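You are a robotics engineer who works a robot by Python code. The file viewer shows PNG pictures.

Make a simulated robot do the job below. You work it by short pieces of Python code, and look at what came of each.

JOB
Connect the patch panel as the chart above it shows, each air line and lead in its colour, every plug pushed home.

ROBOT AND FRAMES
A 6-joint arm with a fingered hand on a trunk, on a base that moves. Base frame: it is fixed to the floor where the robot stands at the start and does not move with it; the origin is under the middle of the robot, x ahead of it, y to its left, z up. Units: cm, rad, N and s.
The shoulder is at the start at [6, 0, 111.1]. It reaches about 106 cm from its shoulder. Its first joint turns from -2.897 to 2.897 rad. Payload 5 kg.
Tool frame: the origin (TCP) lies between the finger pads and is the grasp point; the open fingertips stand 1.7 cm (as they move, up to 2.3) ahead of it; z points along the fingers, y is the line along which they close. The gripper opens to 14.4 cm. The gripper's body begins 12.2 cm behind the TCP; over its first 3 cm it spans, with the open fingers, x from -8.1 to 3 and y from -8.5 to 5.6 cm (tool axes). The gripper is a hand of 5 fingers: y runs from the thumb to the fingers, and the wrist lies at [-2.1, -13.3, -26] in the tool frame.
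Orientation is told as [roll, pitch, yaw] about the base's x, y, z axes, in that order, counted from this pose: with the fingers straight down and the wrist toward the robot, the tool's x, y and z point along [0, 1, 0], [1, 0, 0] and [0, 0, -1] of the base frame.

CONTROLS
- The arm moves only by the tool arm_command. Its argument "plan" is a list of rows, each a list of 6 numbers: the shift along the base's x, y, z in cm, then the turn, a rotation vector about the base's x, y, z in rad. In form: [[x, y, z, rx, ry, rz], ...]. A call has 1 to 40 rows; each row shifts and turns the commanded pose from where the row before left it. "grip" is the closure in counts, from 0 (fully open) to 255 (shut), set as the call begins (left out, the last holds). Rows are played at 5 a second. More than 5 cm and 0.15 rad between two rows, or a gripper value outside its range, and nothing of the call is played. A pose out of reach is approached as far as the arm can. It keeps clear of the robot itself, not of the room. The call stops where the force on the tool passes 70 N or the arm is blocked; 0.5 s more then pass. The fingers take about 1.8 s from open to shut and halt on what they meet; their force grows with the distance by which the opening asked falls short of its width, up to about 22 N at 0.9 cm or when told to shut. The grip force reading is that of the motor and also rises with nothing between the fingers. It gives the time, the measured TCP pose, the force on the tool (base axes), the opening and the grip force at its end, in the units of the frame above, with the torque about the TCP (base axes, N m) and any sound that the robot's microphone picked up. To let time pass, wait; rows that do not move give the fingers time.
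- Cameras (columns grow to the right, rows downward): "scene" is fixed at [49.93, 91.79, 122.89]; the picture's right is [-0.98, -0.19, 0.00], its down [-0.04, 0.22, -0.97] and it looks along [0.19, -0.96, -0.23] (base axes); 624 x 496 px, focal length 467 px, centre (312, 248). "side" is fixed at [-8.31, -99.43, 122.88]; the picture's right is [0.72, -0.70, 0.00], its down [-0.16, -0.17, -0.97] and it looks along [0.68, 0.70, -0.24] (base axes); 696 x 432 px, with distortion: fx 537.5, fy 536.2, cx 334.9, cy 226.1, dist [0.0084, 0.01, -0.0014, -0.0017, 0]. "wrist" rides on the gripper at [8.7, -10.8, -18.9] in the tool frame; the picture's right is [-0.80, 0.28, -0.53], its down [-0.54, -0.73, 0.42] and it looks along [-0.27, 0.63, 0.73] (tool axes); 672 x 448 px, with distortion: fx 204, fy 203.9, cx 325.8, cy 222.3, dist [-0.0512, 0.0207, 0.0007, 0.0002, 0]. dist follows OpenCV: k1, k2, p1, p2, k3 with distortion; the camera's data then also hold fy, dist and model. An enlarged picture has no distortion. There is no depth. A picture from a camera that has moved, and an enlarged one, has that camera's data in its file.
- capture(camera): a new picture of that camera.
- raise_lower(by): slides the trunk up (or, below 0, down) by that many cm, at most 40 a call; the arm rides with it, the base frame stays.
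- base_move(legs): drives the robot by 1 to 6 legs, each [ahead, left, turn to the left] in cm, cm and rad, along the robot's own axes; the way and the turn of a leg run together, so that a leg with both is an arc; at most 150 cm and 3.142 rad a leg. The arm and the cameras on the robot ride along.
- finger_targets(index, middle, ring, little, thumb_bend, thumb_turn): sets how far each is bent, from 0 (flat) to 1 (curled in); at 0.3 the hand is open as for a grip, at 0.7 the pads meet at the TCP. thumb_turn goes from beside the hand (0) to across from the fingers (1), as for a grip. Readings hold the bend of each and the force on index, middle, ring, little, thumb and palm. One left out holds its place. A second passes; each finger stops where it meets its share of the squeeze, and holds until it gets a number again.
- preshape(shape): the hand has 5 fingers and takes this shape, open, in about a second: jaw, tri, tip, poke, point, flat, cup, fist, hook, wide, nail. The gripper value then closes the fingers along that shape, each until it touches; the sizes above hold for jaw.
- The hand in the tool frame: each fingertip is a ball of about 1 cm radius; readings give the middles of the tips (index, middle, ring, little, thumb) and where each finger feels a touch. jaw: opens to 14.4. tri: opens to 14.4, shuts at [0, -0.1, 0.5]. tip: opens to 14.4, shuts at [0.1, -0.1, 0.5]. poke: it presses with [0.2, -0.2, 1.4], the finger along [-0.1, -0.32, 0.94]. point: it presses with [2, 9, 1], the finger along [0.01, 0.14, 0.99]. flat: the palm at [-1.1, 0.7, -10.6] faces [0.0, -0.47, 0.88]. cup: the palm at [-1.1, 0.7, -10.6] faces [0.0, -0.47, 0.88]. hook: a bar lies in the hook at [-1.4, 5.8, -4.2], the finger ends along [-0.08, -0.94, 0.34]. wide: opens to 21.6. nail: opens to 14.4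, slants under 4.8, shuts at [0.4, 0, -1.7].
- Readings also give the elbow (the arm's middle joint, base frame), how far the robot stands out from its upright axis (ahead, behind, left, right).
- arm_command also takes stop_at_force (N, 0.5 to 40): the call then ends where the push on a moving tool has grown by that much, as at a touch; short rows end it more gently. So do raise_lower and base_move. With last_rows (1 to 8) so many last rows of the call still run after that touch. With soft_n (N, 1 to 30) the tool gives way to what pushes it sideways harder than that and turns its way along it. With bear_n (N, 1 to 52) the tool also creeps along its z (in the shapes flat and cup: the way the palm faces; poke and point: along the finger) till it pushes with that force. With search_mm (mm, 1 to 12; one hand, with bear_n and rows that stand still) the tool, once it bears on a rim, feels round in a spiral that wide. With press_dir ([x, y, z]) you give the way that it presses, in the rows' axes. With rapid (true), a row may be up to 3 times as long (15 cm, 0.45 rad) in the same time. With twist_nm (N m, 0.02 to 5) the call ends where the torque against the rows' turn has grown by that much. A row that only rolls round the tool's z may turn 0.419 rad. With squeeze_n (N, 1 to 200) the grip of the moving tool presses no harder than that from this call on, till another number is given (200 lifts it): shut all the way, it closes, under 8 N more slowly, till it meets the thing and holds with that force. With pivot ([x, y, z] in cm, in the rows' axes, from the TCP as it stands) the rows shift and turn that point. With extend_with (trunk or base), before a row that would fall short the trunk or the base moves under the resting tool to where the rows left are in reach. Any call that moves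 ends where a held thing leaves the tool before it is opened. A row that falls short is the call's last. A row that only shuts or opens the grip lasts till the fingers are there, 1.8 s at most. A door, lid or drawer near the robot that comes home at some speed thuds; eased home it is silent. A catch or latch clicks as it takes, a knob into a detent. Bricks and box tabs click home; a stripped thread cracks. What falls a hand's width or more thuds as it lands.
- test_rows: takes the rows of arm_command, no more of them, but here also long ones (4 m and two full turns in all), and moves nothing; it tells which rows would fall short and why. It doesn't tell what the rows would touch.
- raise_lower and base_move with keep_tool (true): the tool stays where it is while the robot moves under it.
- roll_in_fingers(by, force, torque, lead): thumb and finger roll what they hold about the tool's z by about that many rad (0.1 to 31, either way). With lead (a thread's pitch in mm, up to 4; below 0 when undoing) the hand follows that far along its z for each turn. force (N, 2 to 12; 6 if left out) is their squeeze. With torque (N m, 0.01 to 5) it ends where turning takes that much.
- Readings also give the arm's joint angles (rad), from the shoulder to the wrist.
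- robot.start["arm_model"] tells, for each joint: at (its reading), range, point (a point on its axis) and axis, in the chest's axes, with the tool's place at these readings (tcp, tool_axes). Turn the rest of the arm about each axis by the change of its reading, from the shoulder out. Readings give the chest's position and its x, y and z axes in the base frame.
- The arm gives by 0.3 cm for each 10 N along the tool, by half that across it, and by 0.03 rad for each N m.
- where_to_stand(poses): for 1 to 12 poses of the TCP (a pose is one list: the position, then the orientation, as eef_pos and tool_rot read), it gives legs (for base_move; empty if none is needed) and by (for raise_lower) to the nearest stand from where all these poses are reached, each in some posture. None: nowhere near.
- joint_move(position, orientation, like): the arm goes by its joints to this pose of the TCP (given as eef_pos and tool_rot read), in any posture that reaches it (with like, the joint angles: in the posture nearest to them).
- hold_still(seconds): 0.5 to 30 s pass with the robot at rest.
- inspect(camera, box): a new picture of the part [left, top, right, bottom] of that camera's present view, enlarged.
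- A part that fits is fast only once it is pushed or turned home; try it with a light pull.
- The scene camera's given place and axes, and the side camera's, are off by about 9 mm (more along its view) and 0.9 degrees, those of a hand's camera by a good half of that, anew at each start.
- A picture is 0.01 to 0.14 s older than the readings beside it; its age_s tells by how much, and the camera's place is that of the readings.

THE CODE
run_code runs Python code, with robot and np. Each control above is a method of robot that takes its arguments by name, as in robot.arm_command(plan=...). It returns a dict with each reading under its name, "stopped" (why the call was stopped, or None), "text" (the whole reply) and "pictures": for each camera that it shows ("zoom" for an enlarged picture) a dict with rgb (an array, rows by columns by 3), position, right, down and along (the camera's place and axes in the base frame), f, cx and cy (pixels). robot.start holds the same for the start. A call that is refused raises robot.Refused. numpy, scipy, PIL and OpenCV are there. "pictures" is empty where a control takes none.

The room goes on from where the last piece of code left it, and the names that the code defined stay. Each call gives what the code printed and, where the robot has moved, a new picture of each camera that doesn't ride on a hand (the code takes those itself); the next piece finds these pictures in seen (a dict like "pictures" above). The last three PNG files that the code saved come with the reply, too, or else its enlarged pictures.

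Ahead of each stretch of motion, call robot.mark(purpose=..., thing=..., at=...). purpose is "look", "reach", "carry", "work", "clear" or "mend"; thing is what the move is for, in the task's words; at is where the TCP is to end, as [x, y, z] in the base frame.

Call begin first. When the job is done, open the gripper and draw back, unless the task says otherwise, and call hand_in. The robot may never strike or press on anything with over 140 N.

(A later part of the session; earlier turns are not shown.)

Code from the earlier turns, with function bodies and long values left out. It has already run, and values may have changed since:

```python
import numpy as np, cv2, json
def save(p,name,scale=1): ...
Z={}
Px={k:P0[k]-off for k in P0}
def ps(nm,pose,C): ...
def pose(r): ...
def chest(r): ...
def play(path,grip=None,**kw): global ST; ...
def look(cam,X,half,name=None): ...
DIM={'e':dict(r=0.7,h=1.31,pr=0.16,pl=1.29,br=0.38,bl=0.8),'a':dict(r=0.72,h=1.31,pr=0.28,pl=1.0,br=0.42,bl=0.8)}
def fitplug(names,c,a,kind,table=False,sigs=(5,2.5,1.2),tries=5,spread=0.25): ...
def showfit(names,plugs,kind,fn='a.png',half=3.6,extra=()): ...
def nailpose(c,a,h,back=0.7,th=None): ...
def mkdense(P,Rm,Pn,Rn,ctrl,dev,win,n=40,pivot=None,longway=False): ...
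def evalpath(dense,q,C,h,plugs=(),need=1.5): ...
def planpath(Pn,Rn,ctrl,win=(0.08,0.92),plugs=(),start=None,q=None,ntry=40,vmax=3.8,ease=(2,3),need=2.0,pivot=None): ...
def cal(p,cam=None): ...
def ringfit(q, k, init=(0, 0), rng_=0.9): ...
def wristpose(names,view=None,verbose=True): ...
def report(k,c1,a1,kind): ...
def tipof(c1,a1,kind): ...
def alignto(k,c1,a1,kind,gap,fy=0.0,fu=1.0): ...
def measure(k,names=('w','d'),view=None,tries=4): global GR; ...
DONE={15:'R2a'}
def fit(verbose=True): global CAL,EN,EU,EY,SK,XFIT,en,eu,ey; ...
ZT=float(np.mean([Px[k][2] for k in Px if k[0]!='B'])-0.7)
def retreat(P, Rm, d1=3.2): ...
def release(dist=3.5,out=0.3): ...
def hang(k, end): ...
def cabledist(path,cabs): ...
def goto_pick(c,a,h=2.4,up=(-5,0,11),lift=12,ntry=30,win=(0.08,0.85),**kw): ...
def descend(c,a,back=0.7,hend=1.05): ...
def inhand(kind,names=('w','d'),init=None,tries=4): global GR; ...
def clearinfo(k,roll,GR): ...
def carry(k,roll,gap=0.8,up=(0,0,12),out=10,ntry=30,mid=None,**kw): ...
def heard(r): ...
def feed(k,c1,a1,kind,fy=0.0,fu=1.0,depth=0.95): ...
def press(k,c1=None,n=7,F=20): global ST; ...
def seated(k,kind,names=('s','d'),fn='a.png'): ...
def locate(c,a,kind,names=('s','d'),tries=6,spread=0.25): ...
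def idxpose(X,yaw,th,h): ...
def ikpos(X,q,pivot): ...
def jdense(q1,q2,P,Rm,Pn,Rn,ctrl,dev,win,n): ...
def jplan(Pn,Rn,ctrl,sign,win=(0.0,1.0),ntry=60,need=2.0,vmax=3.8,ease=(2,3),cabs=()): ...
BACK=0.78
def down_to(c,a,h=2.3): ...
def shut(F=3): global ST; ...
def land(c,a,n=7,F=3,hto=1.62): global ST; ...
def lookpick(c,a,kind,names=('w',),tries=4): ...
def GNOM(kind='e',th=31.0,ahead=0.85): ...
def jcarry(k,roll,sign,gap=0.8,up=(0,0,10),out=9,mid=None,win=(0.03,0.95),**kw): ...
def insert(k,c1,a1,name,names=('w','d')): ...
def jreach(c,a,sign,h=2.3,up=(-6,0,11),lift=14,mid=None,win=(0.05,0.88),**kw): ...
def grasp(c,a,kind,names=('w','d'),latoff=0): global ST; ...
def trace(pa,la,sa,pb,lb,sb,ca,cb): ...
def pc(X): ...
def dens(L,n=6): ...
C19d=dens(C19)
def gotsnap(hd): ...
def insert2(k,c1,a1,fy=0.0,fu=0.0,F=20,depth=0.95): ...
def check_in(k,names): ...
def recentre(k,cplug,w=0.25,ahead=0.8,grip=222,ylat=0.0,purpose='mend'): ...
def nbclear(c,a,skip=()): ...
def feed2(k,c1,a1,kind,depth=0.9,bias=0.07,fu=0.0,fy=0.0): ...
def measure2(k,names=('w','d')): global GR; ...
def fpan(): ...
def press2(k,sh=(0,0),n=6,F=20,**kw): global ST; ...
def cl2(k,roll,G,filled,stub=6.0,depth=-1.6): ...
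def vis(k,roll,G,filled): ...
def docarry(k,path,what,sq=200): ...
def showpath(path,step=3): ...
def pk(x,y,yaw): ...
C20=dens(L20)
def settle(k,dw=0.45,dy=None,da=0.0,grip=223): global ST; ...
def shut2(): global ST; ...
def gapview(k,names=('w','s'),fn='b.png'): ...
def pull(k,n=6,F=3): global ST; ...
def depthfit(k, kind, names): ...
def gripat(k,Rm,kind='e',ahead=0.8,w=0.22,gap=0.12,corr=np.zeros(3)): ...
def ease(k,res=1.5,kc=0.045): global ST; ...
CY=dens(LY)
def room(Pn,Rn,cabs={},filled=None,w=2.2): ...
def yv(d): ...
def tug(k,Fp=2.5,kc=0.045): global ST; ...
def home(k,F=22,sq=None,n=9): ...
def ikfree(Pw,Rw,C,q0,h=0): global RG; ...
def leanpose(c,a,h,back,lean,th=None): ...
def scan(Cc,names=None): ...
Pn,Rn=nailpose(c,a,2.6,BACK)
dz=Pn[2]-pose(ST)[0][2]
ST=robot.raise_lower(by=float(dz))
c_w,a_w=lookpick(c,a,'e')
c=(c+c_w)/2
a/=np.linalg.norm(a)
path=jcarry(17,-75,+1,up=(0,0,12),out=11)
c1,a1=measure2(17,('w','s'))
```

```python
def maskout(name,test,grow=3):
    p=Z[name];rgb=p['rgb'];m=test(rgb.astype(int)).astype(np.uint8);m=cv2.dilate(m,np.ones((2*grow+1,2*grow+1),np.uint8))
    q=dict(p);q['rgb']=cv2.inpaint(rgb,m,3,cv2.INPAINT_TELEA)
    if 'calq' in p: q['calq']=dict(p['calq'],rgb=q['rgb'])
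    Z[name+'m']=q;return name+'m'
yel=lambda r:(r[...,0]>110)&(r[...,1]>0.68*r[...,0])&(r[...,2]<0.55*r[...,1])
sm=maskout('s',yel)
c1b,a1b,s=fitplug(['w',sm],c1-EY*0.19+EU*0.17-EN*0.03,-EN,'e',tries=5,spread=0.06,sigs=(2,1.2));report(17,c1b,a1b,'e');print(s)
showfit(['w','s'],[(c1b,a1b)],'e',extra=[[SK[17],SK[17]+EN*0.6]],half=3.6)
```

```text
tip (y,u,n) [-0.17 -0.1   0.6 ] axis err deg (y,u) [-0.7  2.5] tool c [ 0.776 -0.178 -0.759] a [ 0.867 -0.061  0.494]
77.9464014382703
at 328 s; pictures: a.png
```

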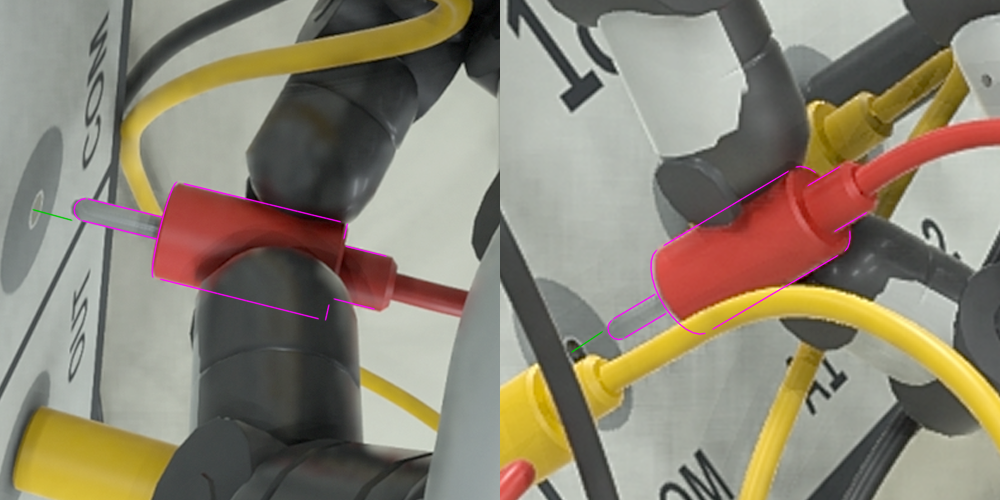

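```python
d=feed2(17,c1b,a1b,'e');print(fpan())
ok=False
if d>0.3:
    shut2();print(fpan());ok=home(17)
gapview(17)
```

```text
t 330.3 stopped stopped in row 9: the force on the tool changed by as much as was asked; the commanded pose now lies on the row's line, as far along as the tool got pos [81.02  6.49 89.71] err [-0.28  0.27  0.16] rot err [-0.004  0.007 -0.01 ] F [-2.7, -0.1, 0.4] w 0.55 ff [11.8, 0.0, 0.0, 0.0, 9.5, 0.0] q [ 0.1   0.72  1.   -0.11  1.93  1.51] chest z 92.22
depth by arm 0.57 F 2.4 [-0.03, -0.01, -0.08] [0.52, 1.22, -1.66] [0.22, -1.48, -1.75] []
[-0.2 -1.2  2.4]
{'t': 330.9, 'stopped': None, 'eef_pos': [80.88, 6.41, 89.84], 'force': [-6.0, 0.6, -1.6], 'mean force': [-4.85, -0.35, -0.69], 'width': 0.51, 'grip_force': 21.4, 'finger forces': [21.8, 0.1, 0.0, 0.0, 17.1, 0.1], 'touch': [[0.83, 0.51, -0.76], None, None, None, [0.47, -0.68, -0.94]]} tips [0.75, 1.27, -1.47] [0.35, -1.41, -1.82] []
[ 0.4 -4.8  4. ]
press: F(y,u,n) [-1.  -2.6 18.9] moved [-0.18  0.05 -0.92] ff 23.7 22.1 w 0.52 [0.79, 1.25, -1.55] [0.0, -1.36, -1.85] stopped None []
press: F(y,u,n) [-2.3 -1.8 23.3] moved [-0.08 -0.1  -0.27] ff 23.6 21.8 w 0.49 [1.19, 1.19, -1.48] [-0.1, -1.42, -1.91] stopped None []
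NO SNAP
at 335 s; pictures: scene, side, b.png
```

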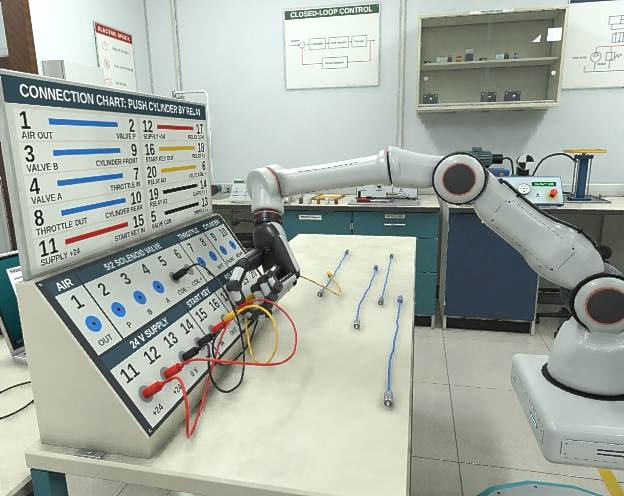

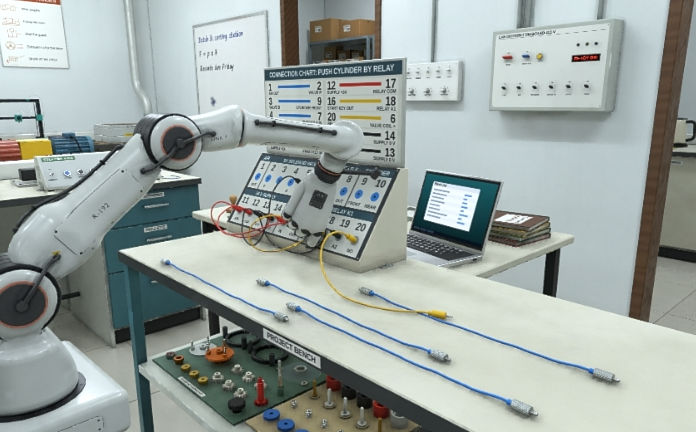

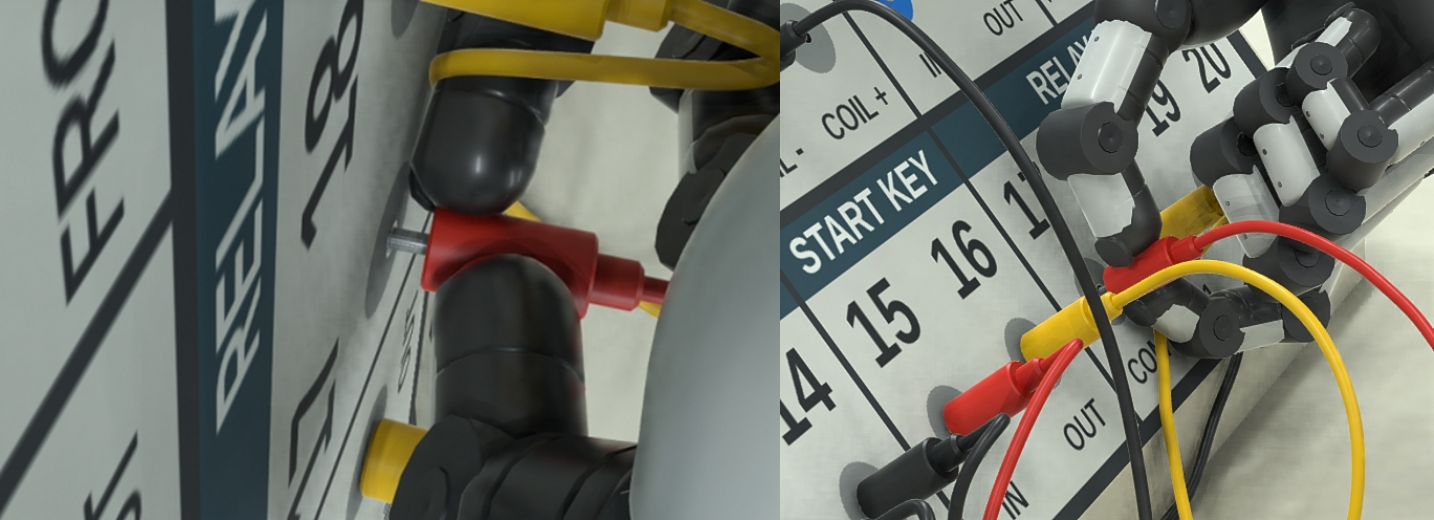

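```python
robot.mark(purpose='mend',thing='red plug in socket 17',at=[float(x) for x in pose(ST)[0]+EN*0.8])
f=fpan();dd=EN*f[2]*0.045
ST=robot.arm_command(plan=[[float(x) for x in dd*g]+[0,0,0] for g in (0.6,0.4,0)],grip=222);print(fpan(),ST['width'],ST['fingertips'][0],ST['fingertips'][4])
P,Rm=pose(ST);corr=np.array([0.136,0.117,0.079])
Pn=gripat(17,Rm,gap=0.55,corr=corr,ahead=0.8);d=Pn-P;print(np.array([d@EY,d@EU,d@EN]).round(2))
play([(P+d*0.6,Rm),(Pn,Rm)])
gapview(17)
```

```text
[ 0.3 -0.   1.8] 1.81 [0.42, 2.02, -1.69] [0.33, -2.21, -1.78]
[0.26 0.14 0.32]
t 336.9 stopped None pos [81.26  6.7  89.53] err [0.04 0.2  0.09] rot err [ 0.002 -0.001 -0.002] F [0.7, 0.5, 0.5] w 1.85 ff [0.0, 0.0, 0.1, 0.1, 0.1, 0.0] q [ 0.09  0.73  1.   -0.09  1.92  1.51] chest z 92.11
at 337 s; pictures: scene, side, b.png
```

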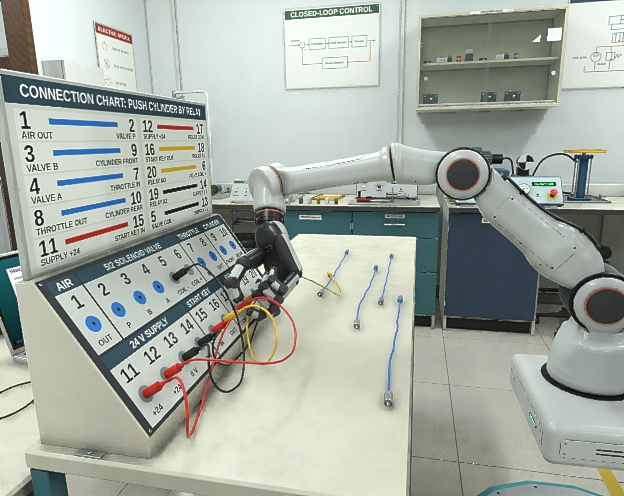

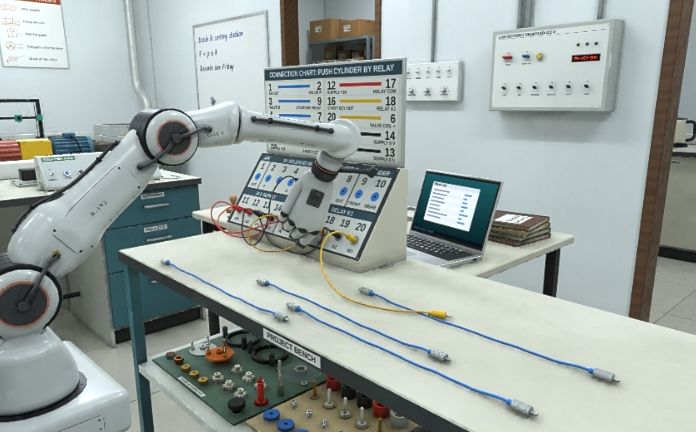

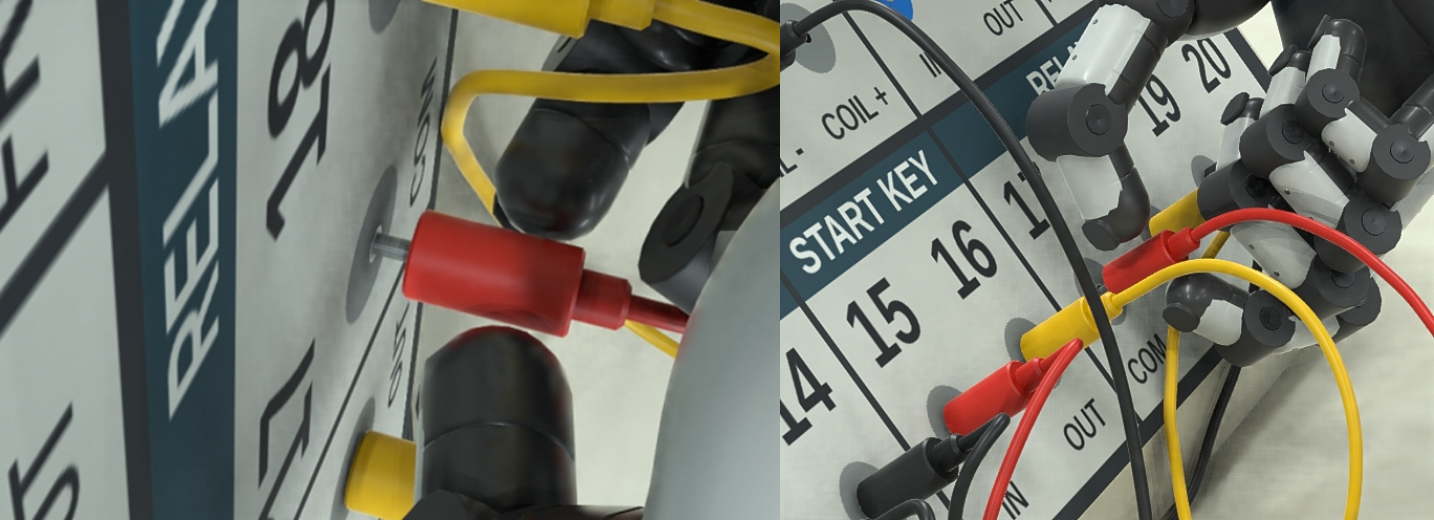

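```python
robot.mark(purpose='work',thing='red plug into socket 17',at=[float(x) for x in pose(ST)[0]-EN*0.6])
shut2();print(fpan());ok=home(17)
gapview(17)
```

```text
{'t': 338.4, 'stopped': None, 'eef_pos': [81.22, 6.71, 89.51], 'force': [-3.0, 1.1, 0.2], 'mean force': [-0.48, 0.28, -0.06], 'width': 0.89, 'grip_force': 21.8, 'finger forces': [18.4, 0.0, 0.0, 0.0, 16.3, 0.0], 'touch': [[0.52, 0.64, -1.59], None, None, None, [0.43, -0.74, -1.9]]} tips [0.58, 1.39, -1.59] [0.45, -1.54, -1.96] []
[ 1.  -1.6  2.6]
press: F(y,u,n) [ 0.4 -3.4 19.5] moved [-0.02  0.02 -0.95] ff 23.4 19.6 w 0.92 [0.37, 1.37, -1.67] [0.26, -1.34, -2.07] stopped None ['heard: snap']
tug: F [-0.6  4.  -6.1] moved 0.40 []
at 341 s; pictures: scene, side, b.png
```

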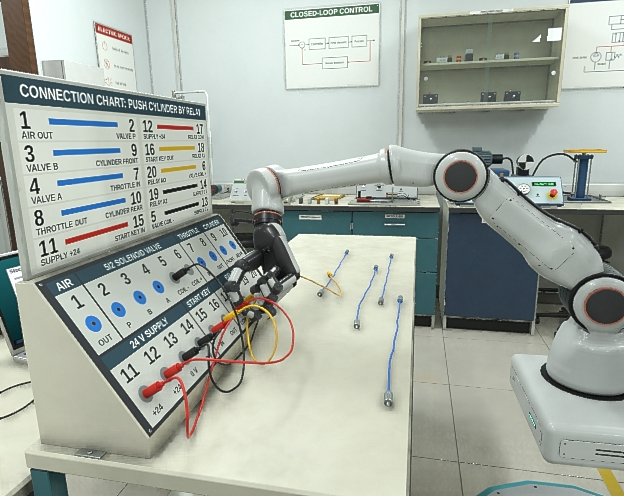

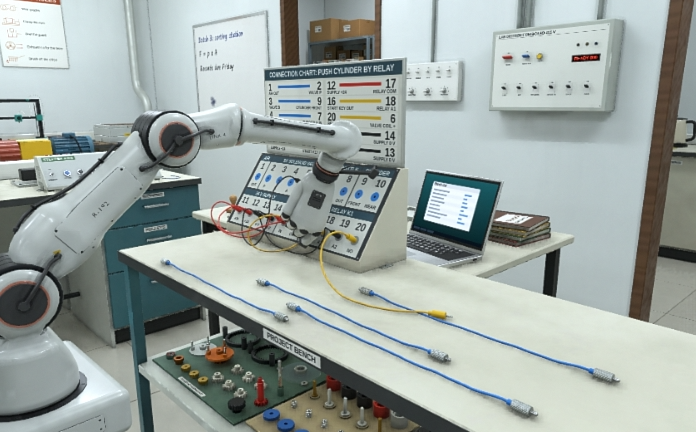

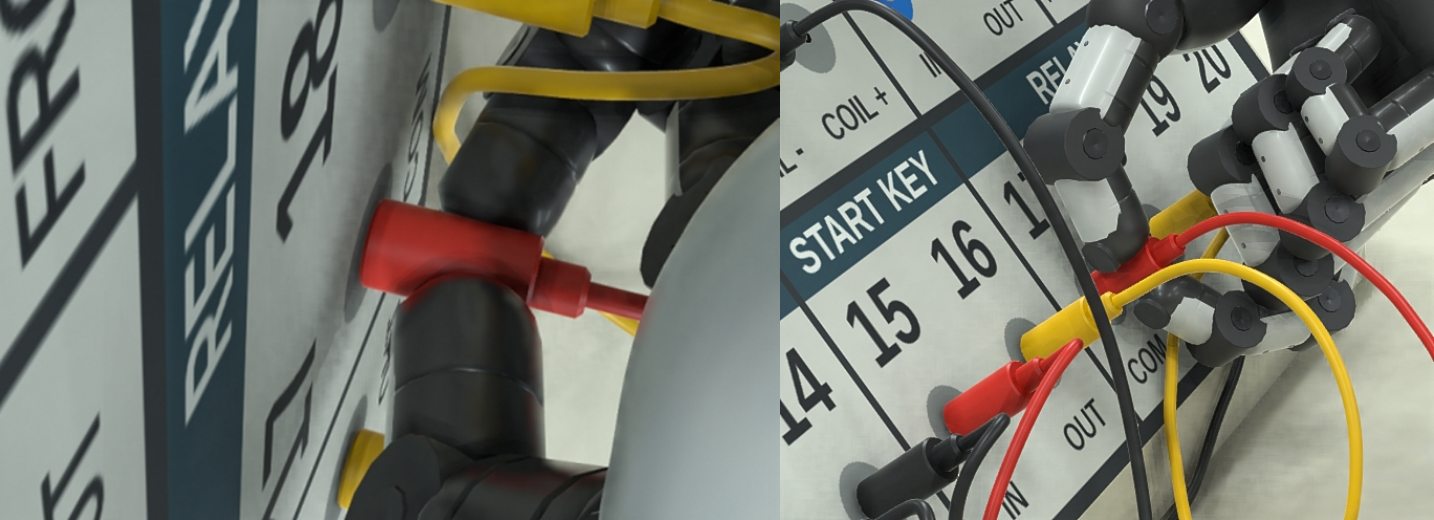

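```python
release();DONE[17]='R1b';gapview(17)
for k in (11,12,13,14,15,16,17,18,19,20,5):
    look('side',SK[k]+EN*1.5,3,'d');look('scene',SK[k]+EN*1.5,3,'s');print(k,'side',depthfit(k,'e',['d']),'scene',depthfit(k,'e',['s']))
p=robot.inspect(camera='wrist',box=[200,90,500,290])['pictures']['zoom'];save(p,'a.png',1.3)
```

```text
t 344.8 stopped None pos [78.86  4.33 91.9 ] err [-0.11  0.01  0.12] rot err [0.008 0.003 0.008] F [0.8, -0.3, 0.1] w 2.43 ff [0.1, 0.0, 0.1, 0.0, 0.0, 0.0] q [ 0.13  0.65  1.08 -0.12  1.96  1.46] chest z 92.09
11 side (0.04, 10.9) scene (0.09, 11.6)
12 side (-0.01, 14.3) scene (0.09, 11.0)
13 side (0.06, 14.3) scene (0.12, 13.9)
14 side (0.03, 14.0) scene (-0.01, 10.7)
15 side (-0.08, 8.5) scene (0.1, 8.3)
16 side (0.49, 2.9) scene (0.16, 8.8)
17 side (-0.15, 2.7) scene (0.29, 9.5)
18 side (0.13, 8.1) scene (0.07, 9.6)
19 side (0.0, 13.7) scene (0.09, 10.0)
20 side (0.07, 13.2) scene (0.12, 4.6)
5 side (0.49, 0.7) scene (0.04, 14.1)
at 345 s; pictures: scene, side, b.png, a.png
```

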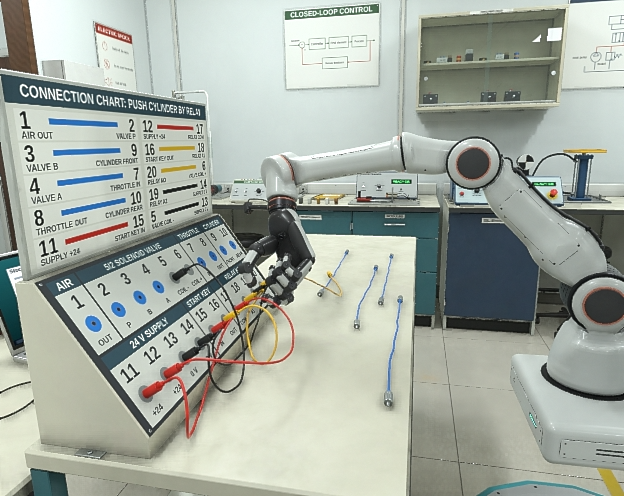

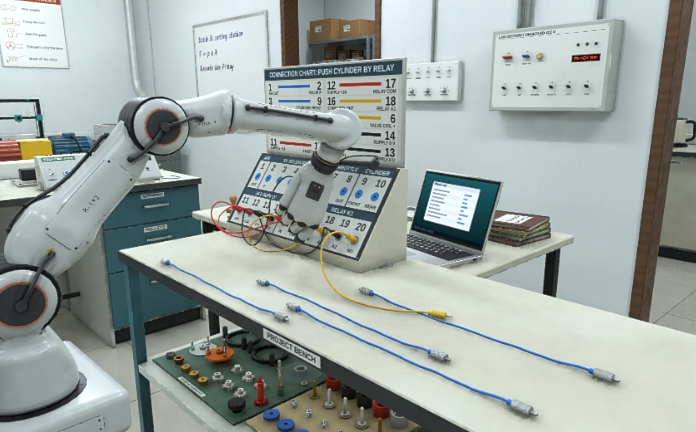

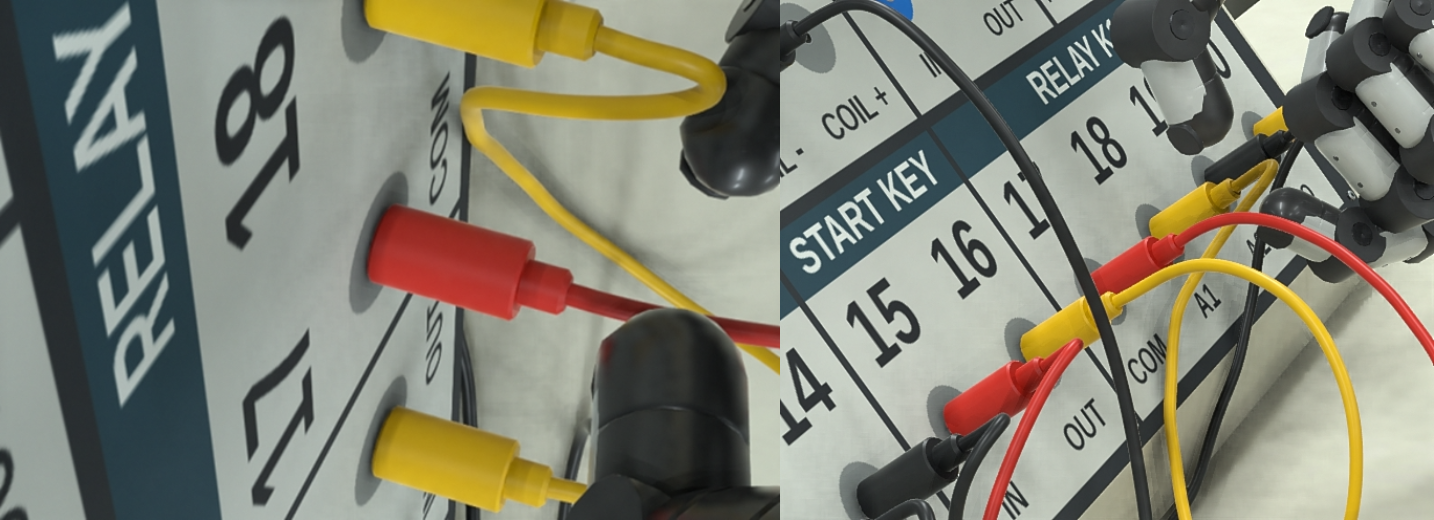

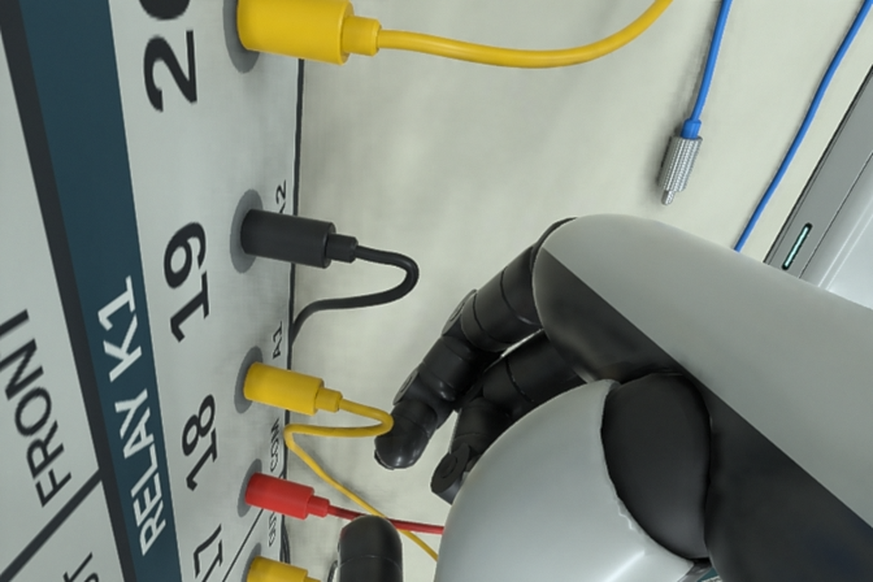

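```python
c,a=locate(Px['B1a'],np.array([0,1.,0]),'a',('s','d'))
Cnow=chest(ST)[0];GA=GNOM('a',th=31,ahead=0.8)
ps('B1a',nailpose(c,a,1.3,BACK),Cnow);ps('B1a hover',nailpose(c,a,2.5,BACK),Cnow)
for k in (2,1): 
    for r in (-100,-108): cl2(k,r,GA,list(DONE))
```

```text
plug [51.274 24.009 82.695] [-0.018  1.     0.   ] yaw 91.0 score 46
B1a                [-0.42 -0.21  2.53  1.48  0.18 -0.91]   [-0.42 -0.21  2.53 -1.57 -0.18  2.32]
B1a hover          [-0.42 -0.24  2.52  1.23  0.19 -0.66]   [-0.42 -0.24  2.52 -1.81 -0.19  2.57]
2 -100 cam 1.0/5.1 table 11.6 {} [-0.2   1.02  0.44  0.36  1.68  2.17]
2 -108 cam 1.0/5.1 table 11.4 {} [-0.19  0.86  0.79  0.6   1.45  2.14]
1 -100 cam 1.0/5.1 table 11.6 {} 
1 -108 cam 1.0/5.1 table 11.4 {5: (1.5, 1.9, 27)} [-0.27  0.94  0.65  0.58  1.41  2.25]
at 345 s; pictures: a.png
```

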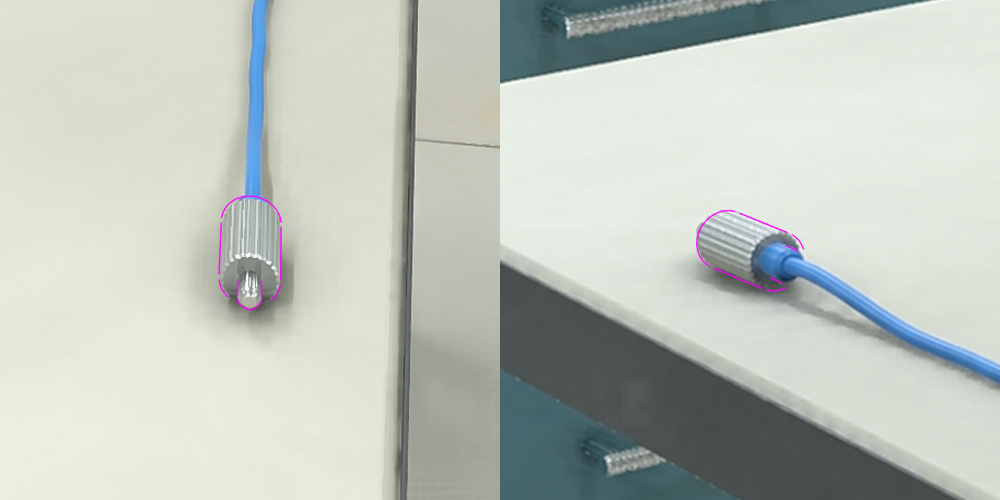

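```python
path=jreach(c,a,+1,up=(-8,-3,13),lift=16,ntry=80,h=2.4)
showpath(path,2)
```

```text
jplan cost 40.5 dev [-0.6   0.12  0.28] rows 24 clear [1.5 4.8 1.8] from [ 0.13  0.65  1.08 -0.12  1.96  1.46] to [-0.42 -0.24  2.52  1.25  0.18 -0.68] | every row is in reach
[77.8  2.4 93.9] z [ 0.33  0.82 -0.48] a [ 0.81  0.02 -0.59] [7.  6.2 2.2]
[73.9  3.1 97.7] z [ 0.29  0.81 -0.5 ] a [ 0.87  0.07 -0.49] [10.6 10.9  6.2]
[70.7  4.8 99.3] z [ 0.22  0.81 -0.55] a [ 0.91  0.19 -0.38] [12.3 13.7  9.1]
[68.   6.8 99.9] z [ 0.14  0.79 -0.59] a [ 0.9   0.34 -0.29] [13.2 15.5 10.9]
[65.6  8.9 99.9] z [ 0.05  0.78 -0.63] a [ 0.84  0.5  -0.21] [13.5 16.7 12. ]
[63.3 11.  99.6] z [-0.03  0.75 -0.66] a [ 0.74  0.66 -0.13] [13.4 17.3 12.6]
[61.1 13.1 98.9] z [-0.09  0.72 -0.68] a [ 0.61  0.79 -0.06] [13.1 17.9 13.3]
[58.9 15.3 97.8] z [-0.13  0.7  -0.7 ] a [0.44 0.9  0.02] [12.5 18.6 14.1]
[56.8 17.6 96.3] z [-0.13  0.69 -0.71] a [0.27 0.96 0.09] [11.6 19.5 15.5]
[54.6 19.9 94. ] z [-0.07  0.68 -0.73] a [0.11 0.98 0.13] [ 9.5 20.7 17. ]
[52.4 22.2 90.2] z [ 0.03  0.61 -0.79] a [0.   1.   0.06] [ 6.7 22.2 19.3]
[51.3 23.2 85.5] z [ 0.01  0.54 -0.84] a [-0.03  1.   -0.03] [ 2.5 22.1 20.4]
at 345 s; pictures: scene, side
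```

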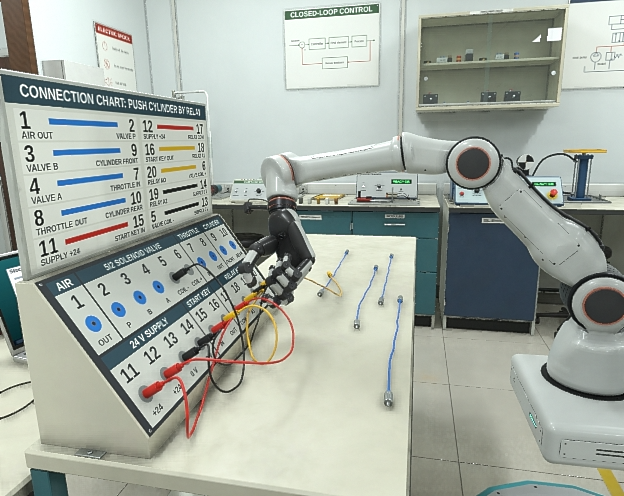

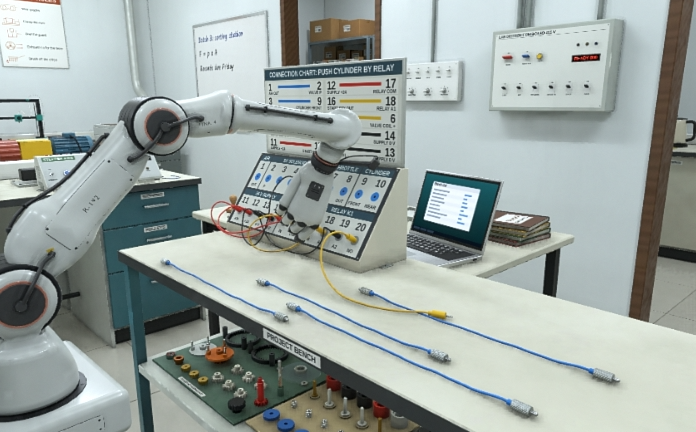

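```python
robot.mark(purpose='reach',thing='plug of the first air line',at=[float(x) for x in path[-1][0]])
play(path,grip=217)
c_w,a_w=lookpick(c,a,'a')
showfit(['w'],[(c_w,a_w)],'a',half=3.2,fn='p.png')
p=look('scene',c+[0,0,1.5],5);save(p,'c.png',1.3)
```

```text
t 350.9 stopped None pos [51.36 24.   82.53] err [ 0.    0.09 -0.11] rot err [-0.001 -0.007  0.002] F [-0.5, 0.2, -0.8] w 2.16 ff [0.0, 0.0, 0.0, 0.1, 0.0, 0.0] q [-0.43 -0.23  2.52  1.32  0.18 -0.75] chest z 92.19
plug [51.322 24.151 82.695] [0.052 0.999 0.   ] score 29 pinch rel (along,lat,h) [-0.84  0.    2.29] yaw off 4.1
at 351 s; pictures: scene, side, p.png, c.png
```

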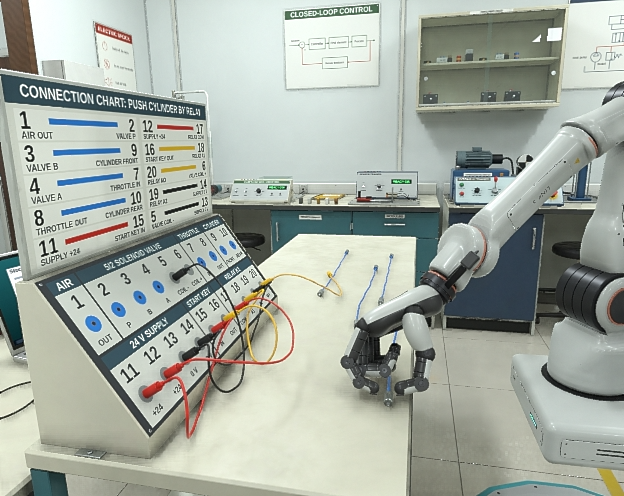

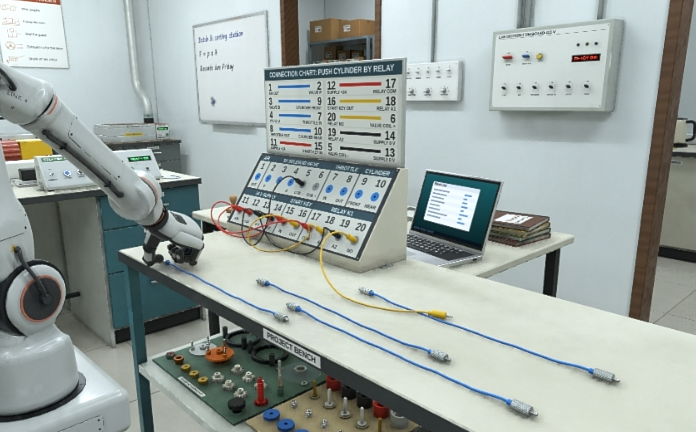

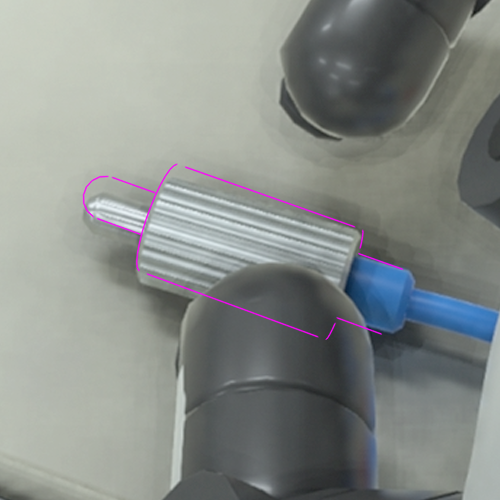

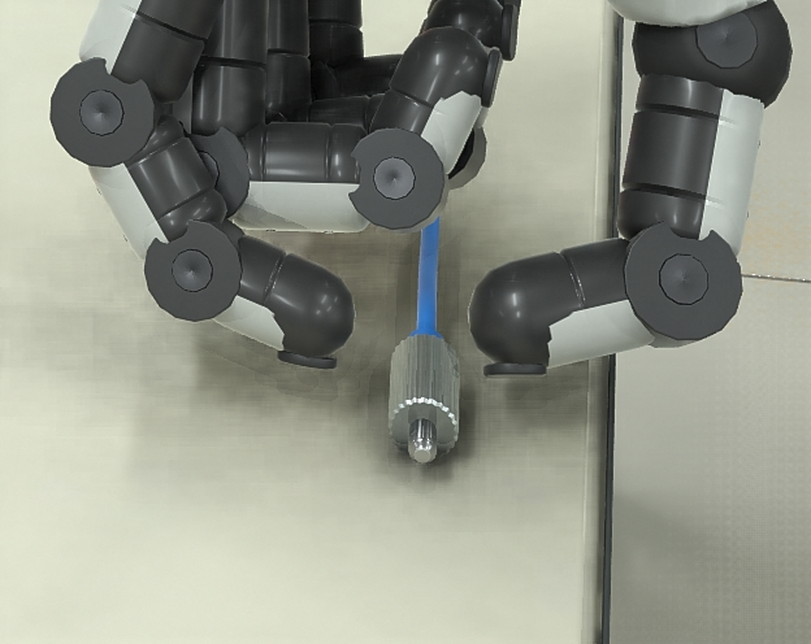

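```python
c=np.array([51.2,24.08,ZT+0.7]);a=yv(90.5)
grasp(c,a,'a',('w','s'))
GR=GNOM('a',th=31,ahead=0.8)
path=jcarry(2,-105,+1,up=(1,2,12),out=11,mid=[(62,32,106)])
showpath(path,2)
```

```text
landed h 1.23 along -0.73 lat 0.13 F [-0.8, -0.2, 2.7] [0.21, 0.12, 2.25] ff [2.0, 0.1, 0.0, 0.0, 1.2, 0.1] touch [[-0.26, 1.48, -0.74], None, None, None, [-0.33, -2.46, -0.8]]
{'t': 353.7, 'stopped': None, 'eef_pos': [51.2, 24.01, 81.47], 'force': [-0.7, 0.4, 2.1], 'mean force': [-0.32, 0.31, 3.03], 'width': 1.05, 'grip_force': 5.6, 'finger forces': [1.8, 0.0, 0.0, 0.1, 3.9, 0.0], 'touch': [[0.27, 0.59, -1.32], None, None, None, [-0.13, -1.53, -1.1]]} tips [0.49, 1.44, -1.6] [0.4, -1.64, -1.87] []
jplan cost 39.8 dev [-0.71  0.    0.33] rows 26 clear [0.4 2.7 3.5] from [-0.43 -0.21  2.53  1.52  0.17 -0.93] to [-0.2   0.81  0.81  0.53  1.49  2.14] | every row is in reach
[51.3 23.6 84.7] z [ 0.01  0.54 -0.84] a [-0.03  1.    0.03] [ 1.7 22.3 20.9]
[53.1 25.2 90.7] z [ 0.    0.68 -0.74] a [0.03 0.98 0.2 ] [ 6.3 21.7 18.8]
[56.3 27.  95.7] z [-0.05  0.77 -0.63] a [0.16 0.93 0.32] [10.  20.4 16.3]
[59.5 28.3 98.9] z [-0.06  0.83 -0.55] a [0.34 0.87 0.35] [12.6 19.2 14.5]
[ 62.5  29.3 101.1] z [-0.02  0.88 -0.48] a [0.53 0.78 0.33] [14.6 17.9 13.1]
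[ 65.4  30.1 102.7] z [ 0.05  0.91 -0.41] a [0.7  0.66 0.28] [16.  16.8 12. ]
[ 68.1  30.8 103.8] z [ 0.13  0.93 -0.34] a [0.83 0.51 0.21] [16.6 15.8 11.1]
[ 70.9  31.3 104.5] z [ 0.23  0.93 -0.28] a [0.93 0.36 0.11] [16.5 14.8 10. ]
[ 73.6  31.7 105. ] z [ 0.32  0.92 -0.23] a [ 0.98  0.22 -0.02] [16.4 13.7  9. ]
[ 76.5  32.  105.1] z [ 0.4   0.9  -0.18] a [ 0.98  0.1  -0.17] [16.2 12.4  8. ]
[ 79.7  32.2 104.7] z [ 0.48  0.87 -0.15] a [ 0.94  0.02 -0.33] [16.  10.4  7. ]
[ 83.3  32.3 103.6] z [ 0.54  0.83 -0.13] a [ 0.87 -0.02 -0.5 ] [15.3  7.5  5.8]
[ 86.8  32.3 101.5] z [ 0.57  0.81 -0.12] a [ 0.82 -0.02 -0.58] [13.5  3.8  3.9]
at 354 s; pictures: scene, side, a.png
```

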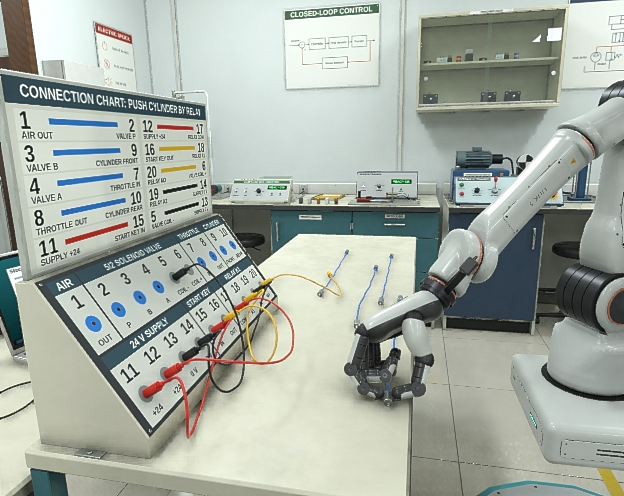

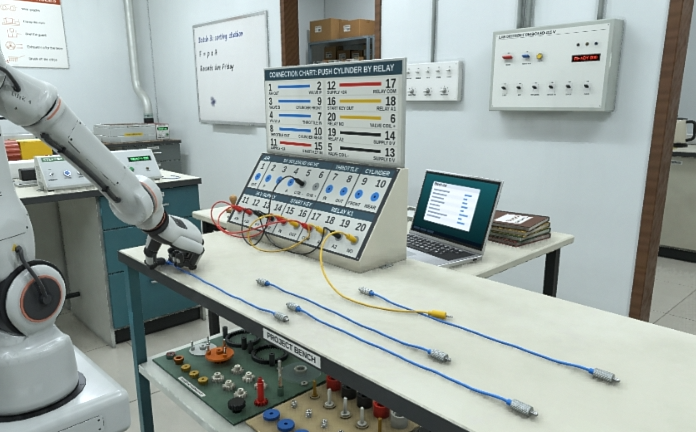

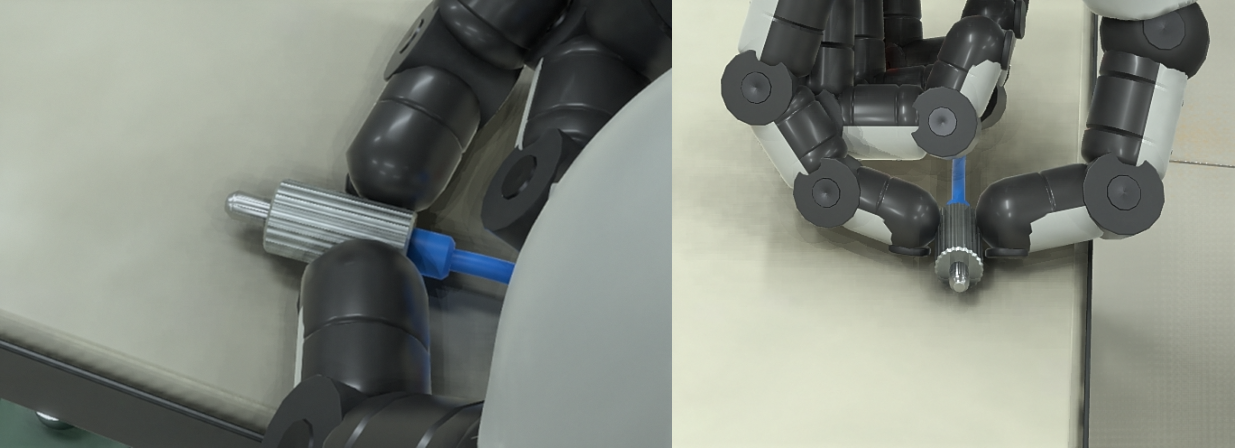

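```python
DIM['a'].update(pl=0.94,pr=0.27,r=0.71)
path=jcarry(2,-105,+1,up=(1,2,12),out=11,mid=[(62,32,106)])
docarry(2,path,'air line plug',sq=14)
c1,a1=measure2(2,('w','s'))
```

```text
jplan cost 39.8 dev [-0.71  0.    0.33] rows 26 clear [0.4 2.6 3.5] from [-0.43 -0.21  2.53  1.52  0.17 -0.93] to [-0.2   0.82  0.81  0.53  1.49  2.14] | every row is in reach
t 360.6 stopped None pos [ 88.91  33.95 100.41] err [ 0.37 -0.04 -0.23] rot err [ 0.002 -0.001 -0.   ] F [-0.2, -0.8, 0.3] w 0.34 ff [7.4, 0.0, 0.1, 0.0, 7.0, 0.1] q [-0.2   0.82  0.8   0.53  1.49  2.13] chest z 92.19
{'t': 360.6, 'stopped': None, 'eef_pos': [88.91, 33.95, 100.41], 'force': [-0.2, -0.8, 0.3], 'mean force': None, 'width': 0.34, 'grip_force': 5.9, 'finger forces': [7.4, 0.0, 0.1, 0.0, 7.0, 0.1], 'touch': [[0.09, 0.37, -1.04], None, None, None, [0.23, -0.8, -0.99]]} tips [0.47, 1.18, -1.47] [0.35, -1.57, -1.72] []
wrist rings [1, 2, 3, 1, 2, 3, 4, 11, 12] corr [ 0.028 -0.034  0.143 -0.002  0.003 -0.   ] res 0.03459625484567219
tip (y,u,n) [0.1  0.29 0.11] axis err deg (y,u) [-1.5  1.3] tool c [ 0.789 -0.26  -0.523] a [ 0.866 -0.049  0.498]
tip (y,u,n) [0.1  0.29 0.11] axis err deg (y,u) [-1.4  1.4] tool c [ 0.79  -0.258 -0.524] a [ 0.865 -0.05   0.499]
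score 79
at 361 s; pictures: scene, side, a.png
```

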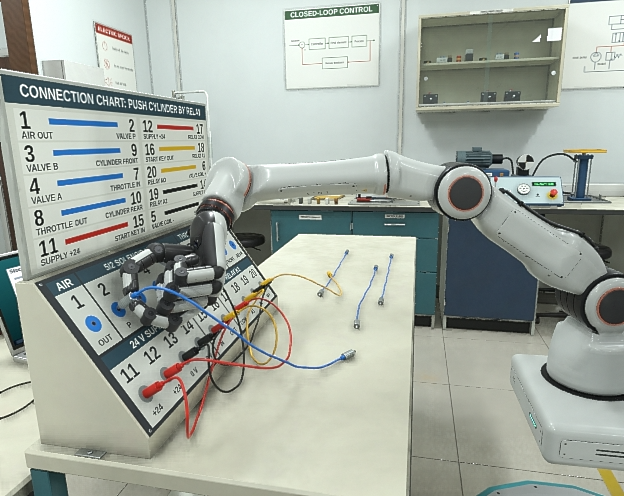

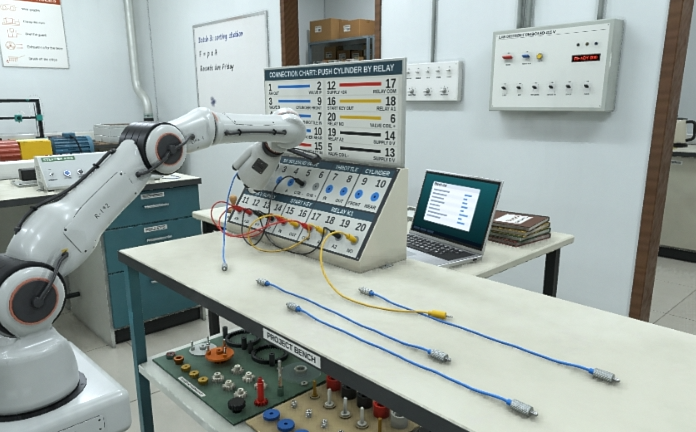

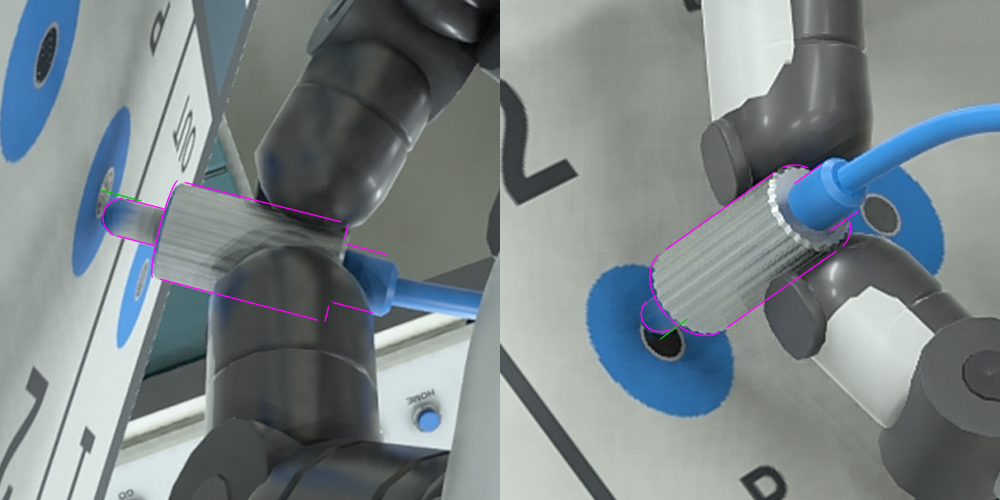

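```python
d=feed2(2,c1,a1,'a',depth=0.8);print(fpan())
def check_at(k,depth,names=('w','s')):
    X=SK[k]+EN*2;kind=GR['kind'];D=DIM[kind]
    if 'w' in names:
        P,Rm=pose(ST);look('wrist',X,4,'w');look('wrist',SK[k]+EY*9*np.sign(EY@(Rm@[8.7,-10.8,-18.9])),6,'w_b');wristpose(['w','w_b'])
    for n,cam in (('s','scene'),('d','side')):
        if n in names: look(cam,X,4,n)
    c2,a2,s=fitplug(list(names),SK[k]+EN*(D['h']+D['pl']-depth),-EN,kind,tries=4,spread=0.12,sigs=(3,1.5));report(k,c2,a2,kind)
    showfit(list(names),[(c2,a2)],kind,extra=[[SK[k],SK[k]+EN*0.6]],half=3.6);return c2,a2
c2,a2=check_at(2,max(d,0))
```

```text
t 362.9 stopped None pos [89.26 33.92 99.95] err [-0.26  0.05  0.25] rot err [0. 0. 0.] F [-5.5, 0.2, 2.0] w 0.34 ff [13.6, 0.0, 0.0, 0.0, 12.1, 0.0] q [-0.2   0.84  0.78  0.53  1.5   2.13] chest z 92.11
depth by arm 0.44 F 5.7 [0.01, 0.01, -0.04] [0.33, 1.27, -1.49] [0.21, -1.42, -1.84] []
[ 0.  -1.5  5.7]
wrist rings [1, 2, 3, 2, 3, 4, 11, 12] corr [ 0.289  0.158  0.101 -0.001  0.003  0.001] res 0.04207342700307226
tip (y,u,n) [-0.02  0.01 -0.29] axis err deg (y,u) [-2.2 -0.8] tool c [ 0.697 -0.253 -0.661] a [ 0.878 -0.016  0.478]
at 363 s; pictures: scene, side, a.png
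```

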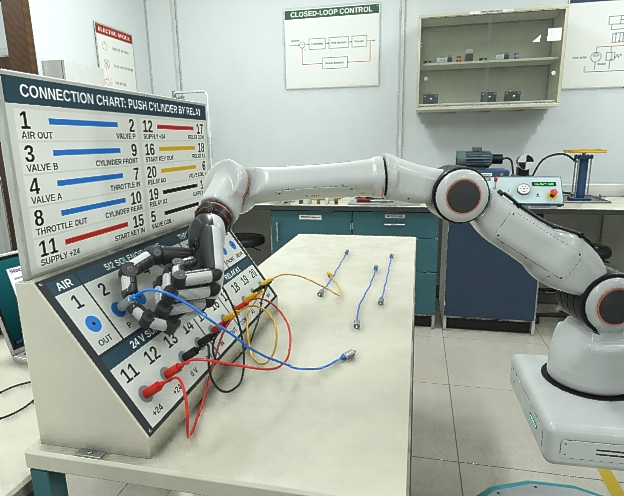

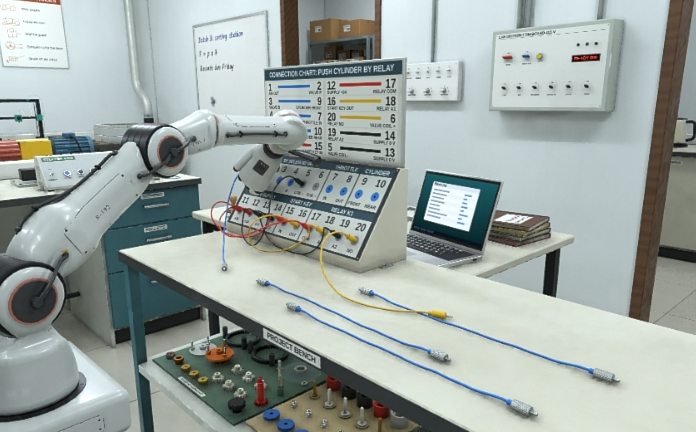

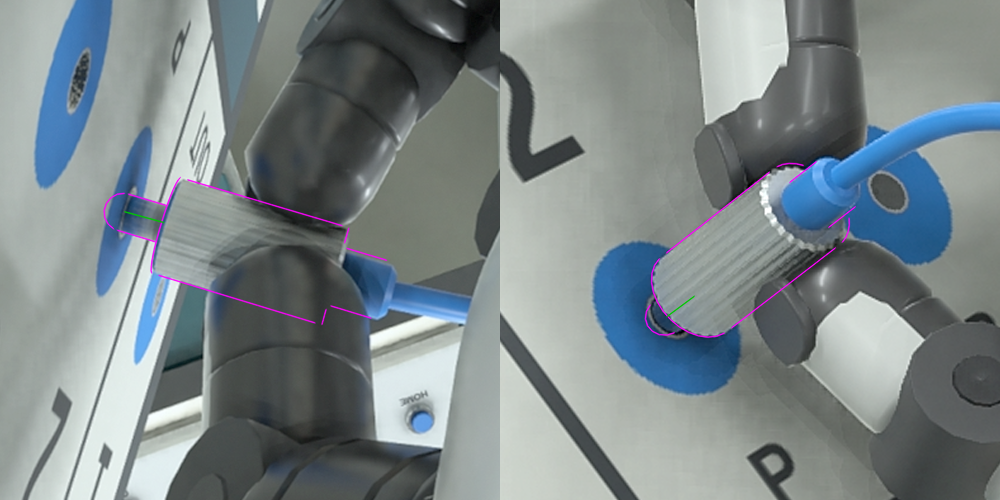

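```python
shut2();f=fpan();print(f)
hd=press2(2,tuple(np.clip(f[:2]*0.05,-0.2,0.2)),n=6,F=15)
c2,a2=check_at(2,0.5)
```

```text
{'t': 363.4, 'stopped': None, 'eef_pos': [89.29, 33.91, 99.94], 'force': [-4.3, 0.3, 2.3], 'mean force': [-4.83, 0.95, 2.45], 'width': 0.25, 'grip_force': 22.0, 'finger forces': [20.6, 0.0, 0.0, 0.0, 19.2, 0.1], 'touch': [[0.22, 0.55, -0.79], None, None, None, [0.18, -0.71, -0.85]]} tips [0.33, 1.27, -1.49] [0.16, -1.48, -1.71] []
[ 0.2 -0.6  4.8]
press: F(y,u,n) [ 0.3 -1.7 12.9] moved [ 0.11  0.18 -0.3 ] ff 22.3 20.6 w 0.32 [0.33, 1.27, -1.49] [0.11, -1.39, -1.84] stopped None []
wrist rings [2, 3, 1, 2, 3, 4, 11] corr [ 0.197  0.038  0.006 -0.     0.002  0.001] res 0.02023227884443557
tip (y,u,n) [ 0.06  0.   -0.41] axis err deg (y,u) [-1.5 -0.8] tool c [ 0.566 -0.073 -0.855] a [ 0.874 -0.011  0.485]
at 365 s; pictures: scene, side, a.png
```

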